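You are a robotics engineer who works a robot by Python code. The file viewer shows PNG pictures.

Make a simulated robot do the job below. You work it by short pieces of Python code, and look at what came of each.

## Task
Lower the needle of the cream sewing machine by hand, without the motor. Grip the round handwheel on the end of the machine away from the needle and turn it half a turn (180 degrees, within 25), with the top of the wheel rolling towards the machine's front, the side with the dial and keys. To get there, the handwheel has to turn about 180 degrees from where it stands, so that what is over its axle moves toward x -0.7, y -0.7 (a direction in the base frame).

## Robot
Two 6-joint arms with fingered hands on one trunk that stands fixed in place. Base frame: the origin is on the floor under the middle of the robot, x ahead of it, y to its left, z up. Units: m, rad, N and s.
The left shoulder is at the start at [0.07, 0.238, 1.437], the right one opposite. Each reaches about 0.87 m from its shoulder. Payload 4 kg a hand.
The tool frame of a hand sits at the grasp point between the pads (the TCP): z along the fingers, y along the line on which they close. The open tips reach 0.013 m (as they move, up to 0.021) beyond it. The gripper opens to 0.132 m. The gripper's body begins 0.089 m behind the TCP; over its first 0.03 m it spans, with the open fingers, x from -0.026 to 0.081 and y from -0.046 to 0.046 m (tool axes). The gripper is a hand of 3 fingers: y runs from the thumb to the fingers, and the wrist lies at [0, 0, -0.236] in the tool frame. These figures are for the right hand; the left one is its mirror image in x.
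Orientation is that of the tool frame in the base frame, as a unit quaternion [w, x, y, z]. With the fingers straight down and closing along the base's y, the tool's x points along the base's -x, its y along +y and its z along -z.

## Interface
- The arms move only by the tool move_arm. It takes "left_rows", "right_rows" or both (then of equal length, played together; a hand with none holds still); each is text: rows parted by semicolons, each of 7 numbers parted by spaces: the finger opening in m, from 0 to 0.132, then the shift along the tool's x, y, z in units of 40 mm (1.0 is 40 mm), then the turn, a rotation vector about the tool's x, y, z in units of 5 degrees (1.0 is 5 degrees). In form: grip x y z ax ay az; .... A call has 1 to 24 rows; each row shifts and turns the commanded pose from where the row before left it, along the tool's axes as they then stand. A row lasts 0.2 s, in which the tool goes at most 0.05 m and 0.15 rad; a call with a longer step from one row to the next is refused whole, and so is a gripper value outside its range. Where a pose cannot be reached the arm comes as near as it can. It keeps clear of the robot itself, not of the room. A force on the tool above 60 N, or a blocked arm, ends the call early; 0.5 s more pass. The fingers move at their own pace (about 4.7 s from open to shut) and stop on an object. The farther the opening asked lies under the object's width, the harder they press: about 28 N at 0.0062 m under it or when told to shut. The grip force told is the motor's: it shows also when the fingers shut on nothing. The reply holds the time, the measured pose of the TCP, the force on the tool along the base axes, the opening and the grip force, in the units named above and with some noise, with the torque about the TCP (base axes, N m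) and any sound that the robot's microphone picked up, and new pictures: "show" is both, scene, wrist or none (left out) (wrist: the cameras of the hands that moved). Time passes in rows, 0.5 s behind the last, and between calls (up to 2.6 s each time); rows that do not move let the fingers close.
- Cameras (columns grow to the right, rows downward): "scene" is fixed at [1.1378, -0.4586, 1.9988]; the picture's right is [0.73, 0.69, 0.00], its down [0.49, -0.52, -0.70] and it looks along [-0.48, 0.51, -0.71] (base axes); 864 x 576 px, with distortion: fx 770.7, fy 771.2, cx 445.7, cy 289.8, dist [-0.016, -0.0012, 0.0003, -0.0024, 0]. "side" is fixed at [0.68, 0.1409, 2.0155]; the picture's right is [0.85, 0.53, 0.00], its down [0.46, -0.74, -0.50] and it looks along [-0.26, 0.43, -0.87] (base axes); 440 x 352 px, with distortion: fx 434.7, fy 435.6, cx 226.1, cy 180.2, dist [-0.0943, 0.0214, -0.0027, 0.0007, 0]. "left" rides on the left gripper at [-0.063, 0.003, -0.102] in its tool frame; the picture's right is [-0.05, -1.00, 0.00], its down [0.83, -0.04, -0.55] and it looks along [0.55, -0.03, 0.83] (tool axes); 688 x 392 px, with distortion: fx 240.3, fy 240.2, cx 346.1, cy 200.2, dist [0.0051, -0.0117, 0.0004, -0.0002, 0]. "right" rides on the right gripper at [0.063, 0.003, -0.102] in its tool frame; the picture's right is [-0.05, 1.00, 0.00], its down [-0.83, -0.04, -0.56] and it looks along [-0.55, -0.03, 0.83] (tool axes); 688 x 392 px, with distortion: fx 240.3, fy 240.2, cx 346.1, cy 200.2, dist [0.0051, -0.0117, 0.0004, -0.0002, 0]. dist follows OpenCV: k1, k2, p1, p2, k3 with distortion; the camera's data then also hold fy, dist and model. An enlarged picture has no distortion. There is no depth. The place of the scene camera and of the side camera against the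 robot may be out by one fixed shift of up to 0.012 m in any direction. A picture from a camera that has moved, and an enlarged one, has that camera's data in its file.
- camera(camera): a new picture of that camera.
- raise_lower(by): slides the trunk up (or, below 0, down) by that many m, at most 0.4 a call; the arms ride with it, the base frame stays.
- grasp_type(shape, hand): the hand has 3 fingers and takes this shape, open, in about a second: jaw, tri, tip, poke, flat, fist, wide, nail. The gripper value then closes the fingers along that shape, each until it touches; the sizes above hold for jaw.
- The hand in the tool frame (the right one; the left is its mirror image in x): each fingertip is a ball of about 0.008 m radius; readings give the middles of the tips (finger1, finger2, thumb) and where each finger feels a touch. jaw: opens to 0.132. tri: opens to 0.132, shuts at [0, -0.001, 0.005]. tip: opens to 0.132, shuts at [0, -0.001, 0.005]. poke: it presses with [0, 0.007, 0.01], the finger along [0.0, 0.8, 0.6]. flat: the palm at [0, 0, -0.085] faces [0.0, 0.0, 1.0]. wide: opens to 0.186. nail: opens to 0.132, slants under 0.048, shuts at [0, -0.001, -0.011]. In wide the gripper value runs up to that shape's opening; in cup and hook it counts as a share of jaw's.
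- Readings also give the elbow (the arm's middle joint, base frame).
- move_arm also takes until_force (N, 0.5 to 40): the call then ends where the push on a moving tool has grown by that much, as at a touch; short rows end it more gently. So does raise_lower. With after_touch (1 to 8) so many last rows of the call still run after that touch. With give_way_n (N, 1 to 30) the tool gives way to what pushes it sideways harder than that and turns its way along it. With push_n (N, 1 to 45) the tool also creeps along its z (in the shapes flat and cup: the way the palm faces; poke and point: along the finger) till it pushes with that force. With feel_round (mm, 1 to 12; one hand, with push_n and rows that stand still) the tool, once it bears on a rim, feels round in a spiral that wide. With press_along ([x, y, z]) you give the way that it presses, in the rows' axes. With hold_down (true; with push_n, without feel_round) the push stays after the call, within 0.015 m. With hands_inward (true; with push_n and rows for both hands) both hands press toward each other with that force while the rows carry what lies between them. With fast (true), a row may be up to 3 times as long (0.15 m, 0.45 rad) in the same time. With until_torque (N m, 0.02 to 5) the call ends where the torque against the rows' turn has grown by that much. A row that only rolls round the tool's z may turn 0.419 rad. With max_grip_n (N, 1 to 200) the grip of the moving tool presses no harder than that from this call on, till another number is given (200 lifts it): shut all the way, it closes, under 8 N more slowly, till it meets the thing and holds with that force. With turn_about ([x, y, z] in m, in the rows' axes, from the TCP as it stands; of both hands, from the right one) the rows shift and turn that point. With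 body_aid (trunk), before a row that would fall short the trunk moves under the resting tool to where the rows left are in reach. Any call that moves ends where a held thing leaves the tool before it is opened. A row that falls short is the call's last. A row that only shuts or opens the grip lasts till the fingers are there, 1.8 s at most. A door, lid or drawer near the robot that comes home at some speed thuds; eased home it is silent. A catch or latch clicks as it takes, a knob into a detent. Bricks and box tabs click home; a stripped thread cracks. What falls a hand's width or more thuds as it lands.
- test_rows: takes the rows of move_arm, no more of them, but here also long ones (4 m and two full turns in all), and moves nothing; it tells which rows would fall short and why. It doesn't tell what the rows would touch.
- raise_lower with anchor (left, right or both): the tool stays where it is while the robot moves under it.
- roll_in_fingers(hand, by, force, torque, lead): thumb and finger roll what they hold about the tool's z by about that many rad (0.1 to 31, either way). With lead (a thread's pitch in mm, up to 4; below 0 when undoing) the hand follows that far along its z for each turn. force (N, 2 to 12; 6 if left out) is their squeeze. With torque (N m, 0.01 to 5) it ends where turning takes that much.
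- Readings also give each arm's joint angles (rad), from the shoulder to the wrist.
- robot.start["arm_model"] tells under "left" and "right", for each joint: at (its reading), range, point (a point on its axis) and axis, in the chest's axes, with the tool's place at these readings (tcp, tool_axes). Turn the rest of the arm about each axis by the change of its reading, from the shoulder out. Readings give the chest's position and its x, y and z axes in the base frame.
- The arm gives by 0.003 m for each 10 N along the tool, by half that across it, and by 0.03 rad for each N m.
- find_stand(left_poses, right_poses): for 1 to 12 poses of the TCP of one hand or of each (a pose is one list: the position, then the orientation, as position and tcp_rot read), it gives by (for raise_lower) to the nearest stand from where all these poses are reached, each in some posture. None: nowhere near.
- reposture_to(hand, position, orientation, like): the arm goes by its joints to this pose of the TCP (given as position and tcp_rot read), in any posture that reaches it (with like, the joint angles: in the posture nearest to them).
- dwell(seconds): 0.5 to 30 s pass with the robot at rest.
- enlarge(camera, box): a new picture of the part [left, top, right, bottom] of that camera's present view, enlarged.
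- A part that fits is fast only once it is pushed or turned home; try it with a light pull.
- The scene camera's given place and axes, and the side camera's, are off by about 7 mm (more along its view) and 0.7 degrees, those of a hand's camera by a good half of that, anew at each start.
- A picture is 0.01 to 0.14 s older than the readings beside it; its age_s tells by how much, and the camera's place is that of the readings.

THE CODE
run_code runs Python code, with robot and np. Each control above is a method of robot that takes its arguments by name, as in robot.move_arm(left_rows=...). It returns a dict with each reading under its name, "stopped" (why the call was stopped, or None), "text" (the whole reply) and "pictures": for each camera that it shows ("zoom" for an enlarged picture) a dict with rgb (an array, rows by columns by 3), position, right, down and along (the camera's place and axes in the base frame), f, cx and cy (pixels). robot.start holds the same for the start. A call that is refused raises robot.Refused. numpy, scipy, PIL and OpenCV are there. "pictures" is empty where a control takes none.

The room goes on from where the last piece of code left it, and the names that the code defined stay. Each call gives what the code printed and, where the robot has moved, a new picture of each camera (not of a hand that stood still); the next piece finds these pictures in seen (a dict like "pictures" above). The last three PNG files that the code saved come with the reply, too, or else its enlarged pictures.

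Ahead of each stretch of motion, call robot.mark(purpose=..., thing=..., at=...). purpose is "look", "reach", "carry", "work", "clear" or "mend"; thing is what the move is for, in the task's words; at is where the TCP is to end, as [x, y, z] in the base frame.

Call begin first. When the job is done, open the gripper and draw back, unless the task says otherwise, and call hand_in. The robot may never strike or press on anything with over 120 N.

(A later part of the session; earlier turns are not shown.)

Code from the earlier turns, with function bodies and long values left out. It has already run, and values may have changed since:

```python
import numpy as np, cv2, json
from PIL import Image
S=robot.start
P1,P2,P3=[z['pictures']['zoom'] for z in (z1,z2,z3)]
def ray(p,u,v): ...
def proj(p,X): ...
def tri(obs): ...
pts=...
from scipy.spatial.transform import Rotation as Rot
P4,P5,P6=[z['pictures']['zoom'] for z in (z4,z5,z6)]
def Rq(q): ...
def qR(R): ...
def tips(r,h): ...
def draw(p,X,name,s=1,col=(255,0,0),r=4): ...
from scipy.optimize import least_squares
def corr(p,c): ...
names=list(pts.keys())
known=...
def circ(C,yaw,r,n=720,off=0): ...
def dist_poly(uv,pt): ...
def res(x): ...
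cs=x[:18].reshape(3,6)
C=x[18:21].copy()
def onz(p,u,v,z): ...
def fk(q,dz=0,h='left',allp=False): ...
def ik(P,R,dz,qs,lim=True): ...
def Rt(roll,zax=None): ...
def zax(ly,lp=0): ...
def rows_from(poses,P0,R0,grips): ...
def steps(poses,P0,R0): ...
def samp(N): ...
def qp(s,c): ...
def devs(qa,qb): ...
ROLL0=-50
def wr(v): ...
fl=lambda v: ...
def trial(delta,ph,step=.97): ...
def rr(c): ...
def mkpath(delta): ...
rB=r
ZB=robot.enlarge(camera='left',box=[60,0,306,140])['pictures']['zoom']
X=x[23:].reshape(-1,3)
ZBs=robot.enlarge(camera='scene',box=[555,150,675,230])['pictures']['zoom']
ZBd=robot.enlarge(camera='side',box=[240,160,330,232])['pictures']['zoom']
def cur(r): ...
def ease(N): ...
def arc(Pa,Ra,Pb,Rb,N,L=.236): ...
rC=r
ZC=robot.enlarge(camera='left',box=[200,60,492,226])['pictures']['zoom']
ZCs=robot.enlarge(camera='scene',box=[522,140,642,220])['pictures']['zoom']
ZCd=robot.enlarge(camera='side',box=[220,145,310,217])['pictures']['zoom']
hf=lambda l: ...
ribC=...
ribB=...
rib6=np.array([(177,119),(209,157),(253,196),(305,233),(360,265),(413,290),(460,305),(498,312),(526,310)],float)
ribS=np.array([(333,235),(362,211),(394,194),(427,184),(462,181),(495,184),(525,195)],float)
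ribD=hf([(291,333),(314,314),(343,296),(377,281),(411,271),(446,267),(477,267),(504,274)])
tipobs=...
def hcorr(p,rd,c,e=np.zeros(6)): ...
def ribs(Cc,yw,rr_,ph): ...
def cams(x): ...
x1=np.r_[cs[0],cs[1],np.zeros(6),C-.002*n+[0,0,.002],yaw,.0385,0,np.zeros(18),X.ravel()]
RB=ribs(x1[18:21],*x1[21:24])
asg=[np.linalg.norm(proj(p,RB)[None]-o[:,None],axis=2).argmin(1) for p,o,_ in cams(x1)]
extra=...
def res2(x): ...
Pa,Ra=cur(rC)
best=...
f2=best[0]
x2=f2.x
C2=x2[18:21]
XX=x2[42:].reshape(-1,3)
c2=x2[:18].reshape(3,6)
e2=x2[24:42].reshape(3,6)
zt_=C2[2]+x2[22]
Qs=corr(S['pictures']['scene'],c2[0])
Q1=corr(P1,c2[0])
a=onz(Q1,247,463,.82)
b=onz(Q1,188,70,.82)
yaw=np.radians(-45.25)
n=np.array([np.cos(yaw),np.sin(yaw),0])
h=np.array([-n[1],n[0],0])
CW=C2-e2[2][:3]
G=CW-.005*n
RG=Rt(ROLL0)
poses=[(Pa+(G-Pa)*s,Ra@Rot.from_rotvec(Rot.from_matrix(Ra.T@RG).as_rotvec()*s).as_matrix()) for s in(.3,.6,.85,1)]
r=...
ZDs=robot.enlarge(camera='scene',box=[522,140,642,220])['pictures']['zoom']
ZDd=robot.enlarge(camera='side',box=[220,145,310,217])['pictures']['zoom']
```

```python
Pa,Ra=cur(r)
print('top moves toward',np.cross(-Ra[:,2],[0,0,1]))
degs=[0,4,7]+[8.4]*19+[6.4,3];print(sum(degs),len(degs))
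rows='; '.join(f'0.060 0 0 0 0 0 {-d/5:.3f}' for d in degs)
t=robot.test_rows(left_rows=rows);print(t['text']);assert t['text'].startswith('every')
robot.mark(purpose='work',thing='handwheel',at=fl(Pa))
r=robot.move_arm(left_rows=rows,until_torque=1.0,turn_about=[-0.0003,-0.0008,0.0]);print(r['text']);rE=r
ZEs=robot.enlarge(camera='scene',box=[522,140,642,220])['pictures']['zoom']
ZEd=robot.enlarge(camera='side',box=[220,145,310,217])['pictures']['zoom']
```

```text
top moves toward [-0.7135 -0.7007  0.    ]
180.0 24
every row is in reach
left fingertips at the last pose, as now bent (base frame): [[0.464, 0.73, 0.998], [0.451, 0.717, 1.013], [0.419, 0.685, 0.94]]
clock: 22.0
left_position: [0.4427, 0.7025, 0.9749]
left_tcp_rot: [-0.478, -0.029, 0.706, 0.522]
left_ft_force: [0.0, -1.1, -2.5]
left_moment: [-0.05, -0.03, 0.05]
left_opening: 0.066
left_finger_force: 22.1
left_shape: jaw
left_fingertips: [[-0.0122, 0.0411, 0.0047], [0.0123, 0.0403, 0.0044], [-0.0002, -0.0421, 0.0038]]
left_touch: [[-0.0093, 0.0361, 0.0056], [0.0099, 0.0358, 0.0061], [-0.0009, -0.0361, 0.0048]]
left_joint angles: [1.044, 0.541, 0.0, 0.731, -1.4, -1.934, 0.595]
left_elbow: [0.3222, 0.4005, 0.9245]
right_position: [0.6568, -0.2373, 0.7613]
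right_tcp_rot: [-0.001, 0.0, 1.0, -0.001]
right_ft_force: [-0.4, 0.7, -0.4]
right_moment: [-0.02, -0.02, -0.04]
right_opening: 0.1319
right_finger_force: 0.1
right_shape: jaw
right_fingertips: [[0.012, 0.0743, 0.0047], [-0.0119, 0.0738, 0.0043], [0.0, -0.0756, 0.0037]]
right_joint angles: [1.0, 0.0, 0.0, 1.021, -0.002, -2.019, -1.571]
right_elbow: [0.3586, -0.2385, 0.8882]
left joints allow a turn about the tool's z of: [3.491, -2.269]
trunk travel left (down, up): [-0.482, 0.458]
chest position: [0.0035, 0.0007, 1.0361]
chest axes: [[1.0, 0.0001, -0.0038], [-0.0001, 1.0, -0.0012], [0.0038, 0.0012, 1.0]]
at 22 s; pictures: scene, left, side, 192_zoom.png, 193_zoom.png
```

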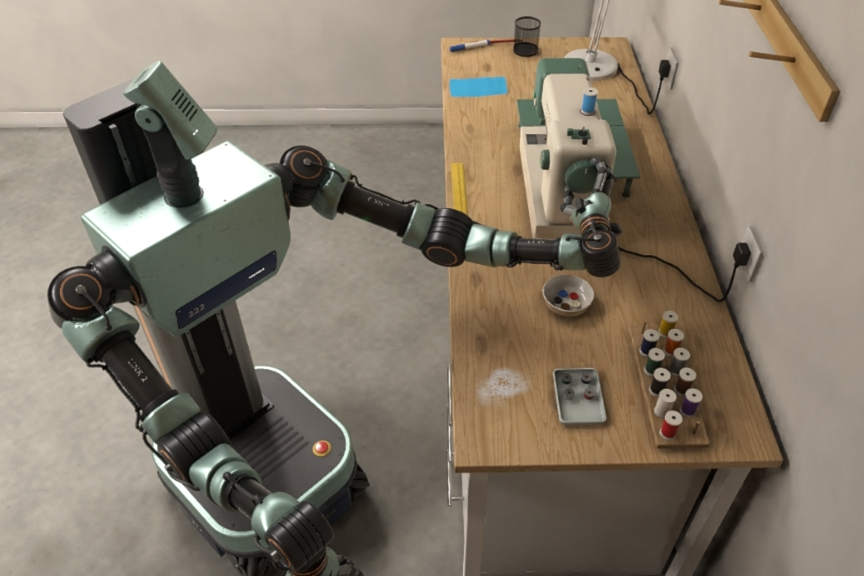

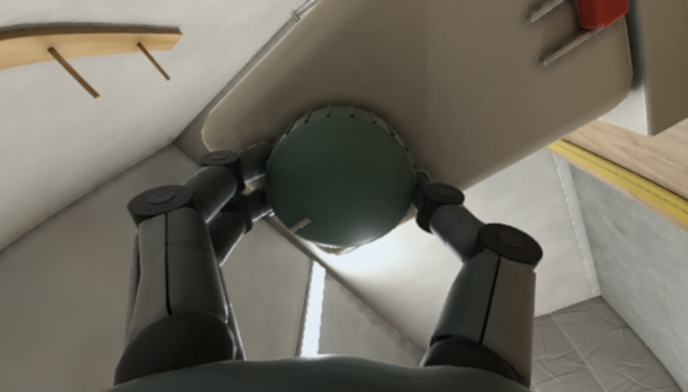

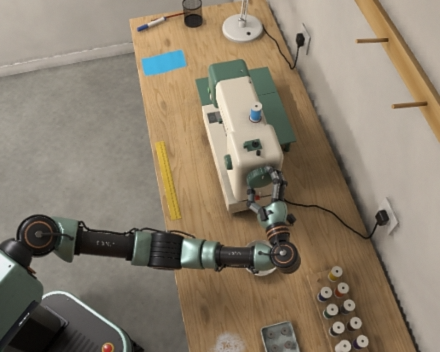

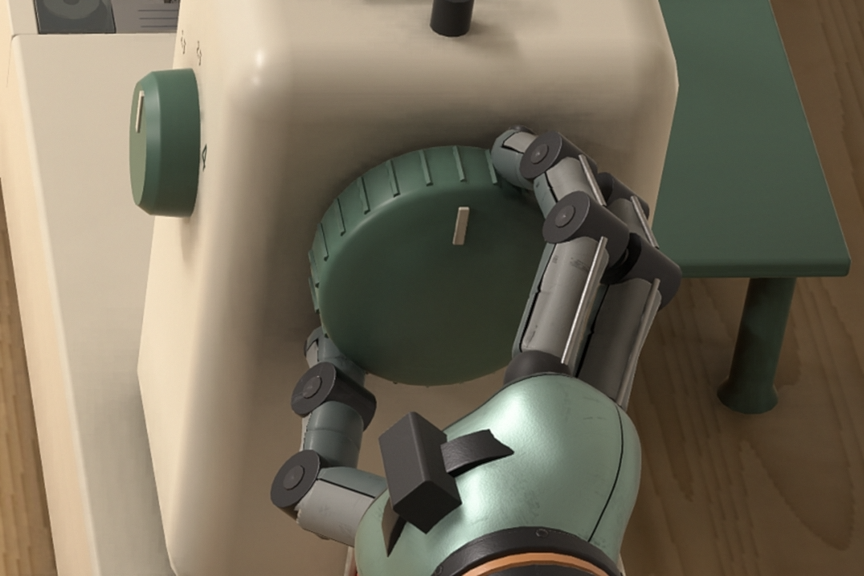

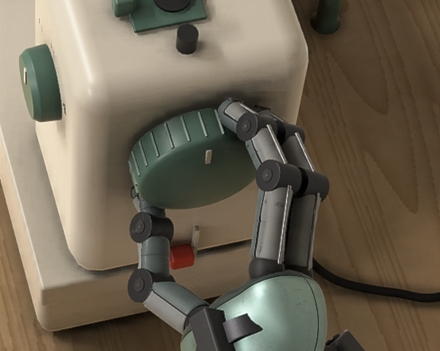

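```python
Pa,Ra=cur(r)
Pb=np.array([.635,.42,Pa[2]])+.236*zax(26);Rb=Rot.from_rotvec([0,0,np.radians(-26)]).as_matrix()@Ra
P1_=Pa+.03*n
rv=Rot.from_matrix(Ra.T@Rb).as_rotvec();Wa=P1_-.236*Ra[:,2];Wb=Pb-.236*Rb[:,2]
poses=[(Pa,Ra),(Pa+.006*n,Ra),(Pa+.017*n,Ra),(P1_,Ra)]
for s in(.12,.27,.45,.63,.8,.93,1):
    R=Ra@Rot.from_rotvec(rv*s).as_matrix();poses.append((Wa+(Wb-Wa)*s+.236*R[:,2],R))
grips=[.095]+[.11]*10
for p,R in poses: print(((p+np.array(rB['left_fingertips'])@R.T-CW)@n).round(3))
rows=rows_from(poses,Pa,Ra,grips);print(steps(poses,Pa,Ra).max(0))
t=robot.test_rows(left_rows=rows);print(t['text']);assert t['text'].startswith('every')
robot.mark(purpose='clear',thing='handwheel',at=fl(Pb))
r=robot.move_arm(left_rows=rows);print(r['text'])
ZFs=robot.enlarge(camera='scene',box=[510,110,654,254])['pictures']['zoom']
Image.fromarray(np.hstack([P1['rgb'][:,150:700],ZFs['rgb'][:,150:700]])).save('cmp.png')
```

```text
[-0.01  -0.01  -0.009]
[-0.004 -0.004 -0.003]
[0.007 0.007 0.008]
[0.02  0.02  0.021]
[0.032 0.03  0.028]
[0.047 0.044 0.037]
[0.066 0.062 0.049]
[0.088 0.082 0.063]
[0.109 0.102 0.078]
[0.126 0.118 0.09 ]
[0.136 0.127 0.097]
[0.0188 0.0817]
every row is in reach
left fingertips at the last pose, as now bent (base frame): [[0.59, 0.658, 1.0], [0.573, 0.652, 1.015], [0.531, 0.638, 0.944]]
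clock: 26.0
left_position: [0.5576, 0.6427, 0.9761]
left_tcp_rot: [-0.346, 0.129, 0.694, 0.618]
left_ft_force: [0.7, 1.0, -0.5]
left_moment: [-0.03, 0.02, 0.01]
left_opening: 0.1084
left_finger_force: 0.0
left_shape: jaw
left_fingertips: [[-0.012, 0.0627, 0.0051], [0.0124, 0.0623, 0.0055], [0.0004, -0.0646, 0.0039]]
left_joint angles: [0.962, 0.351, 0.0, 0.969, -1.401, -1.676, 0.497]
left_elbow: [0.3326, 0.3496, 0.891]
right_position: [0.6569, -0.2376, 0.7613]
right_tcp_rot: [-0.001, 0.0, 1.0, -0.001]
right_ft_force: [-0.1, -0.1, -0.9]
right_moment: [-0.01, 0.03, 0.01]
right_opening: 0.1319
right_finger_force: 0.1
right_shape: jaw
right_fingertips: [[0.012, 0.0743, 0.0047], [-0.0119, 0.0738, 0.0043], [0.0, -0.0756, 0.0037]]
right_joint angles: [1.0, 0.0, 0.0, 1.021, -0.002, -2.019, -1.571]
right_elbow: [0.3586, -0.2385, 0.8882]
left joints allow a turn about the tool's z of: [3.491, -2.443]
trunk travel left (down, up): [-0.482, 0.458]
chest position: [0.0034, 0.0002, 1.0361]
chest axes: [[1.0, 0.0, -0.0037], [0.0, 1.0, -0.0007], [0.0037, 0.0007, 1.0]]
at 26 s; pictures: scene, left, side, cmp.png
```

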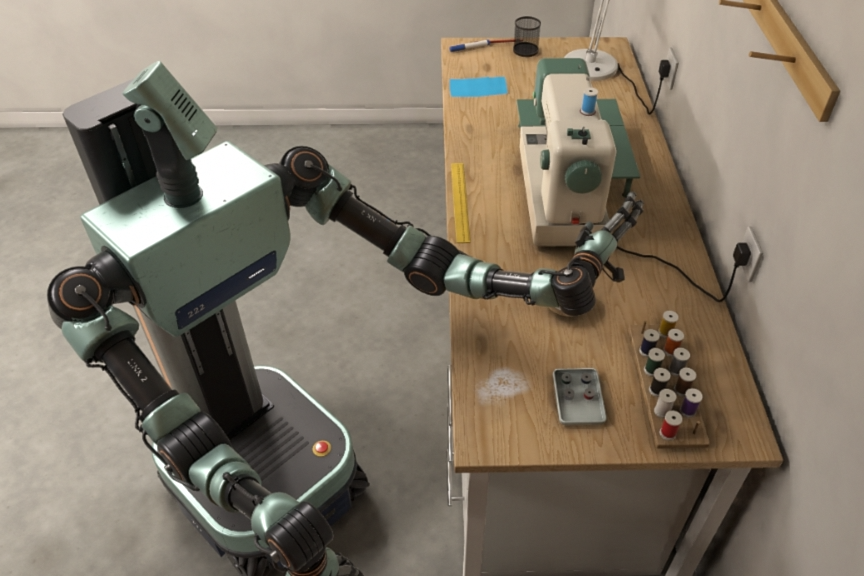

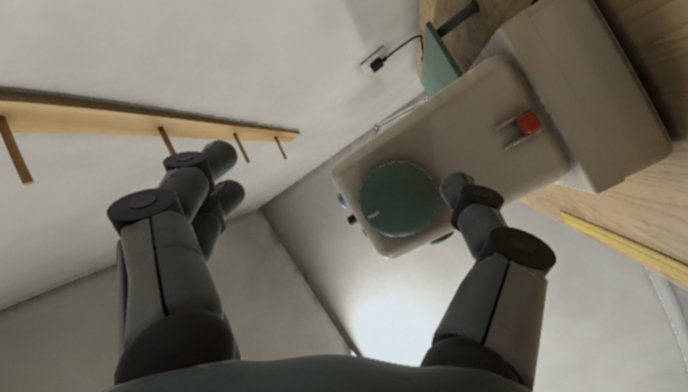

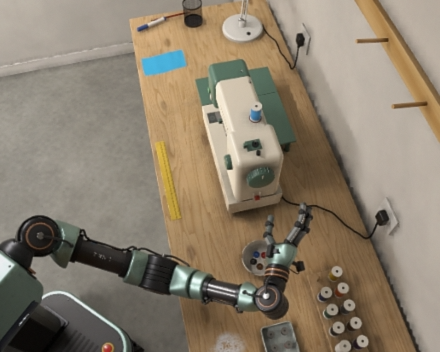

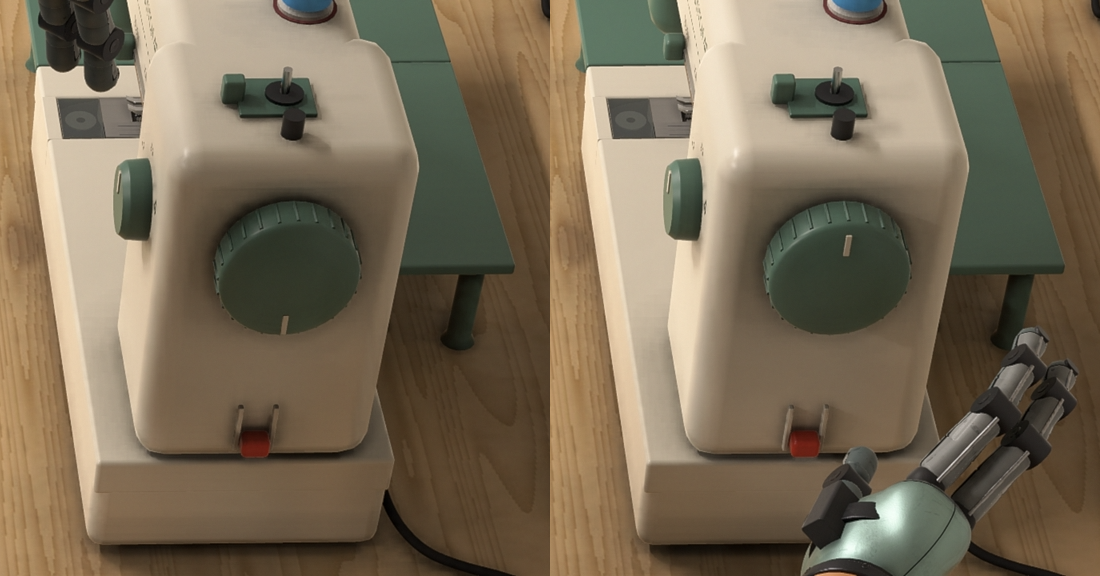

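Request:
hand_in()

```text
Handed in.
```

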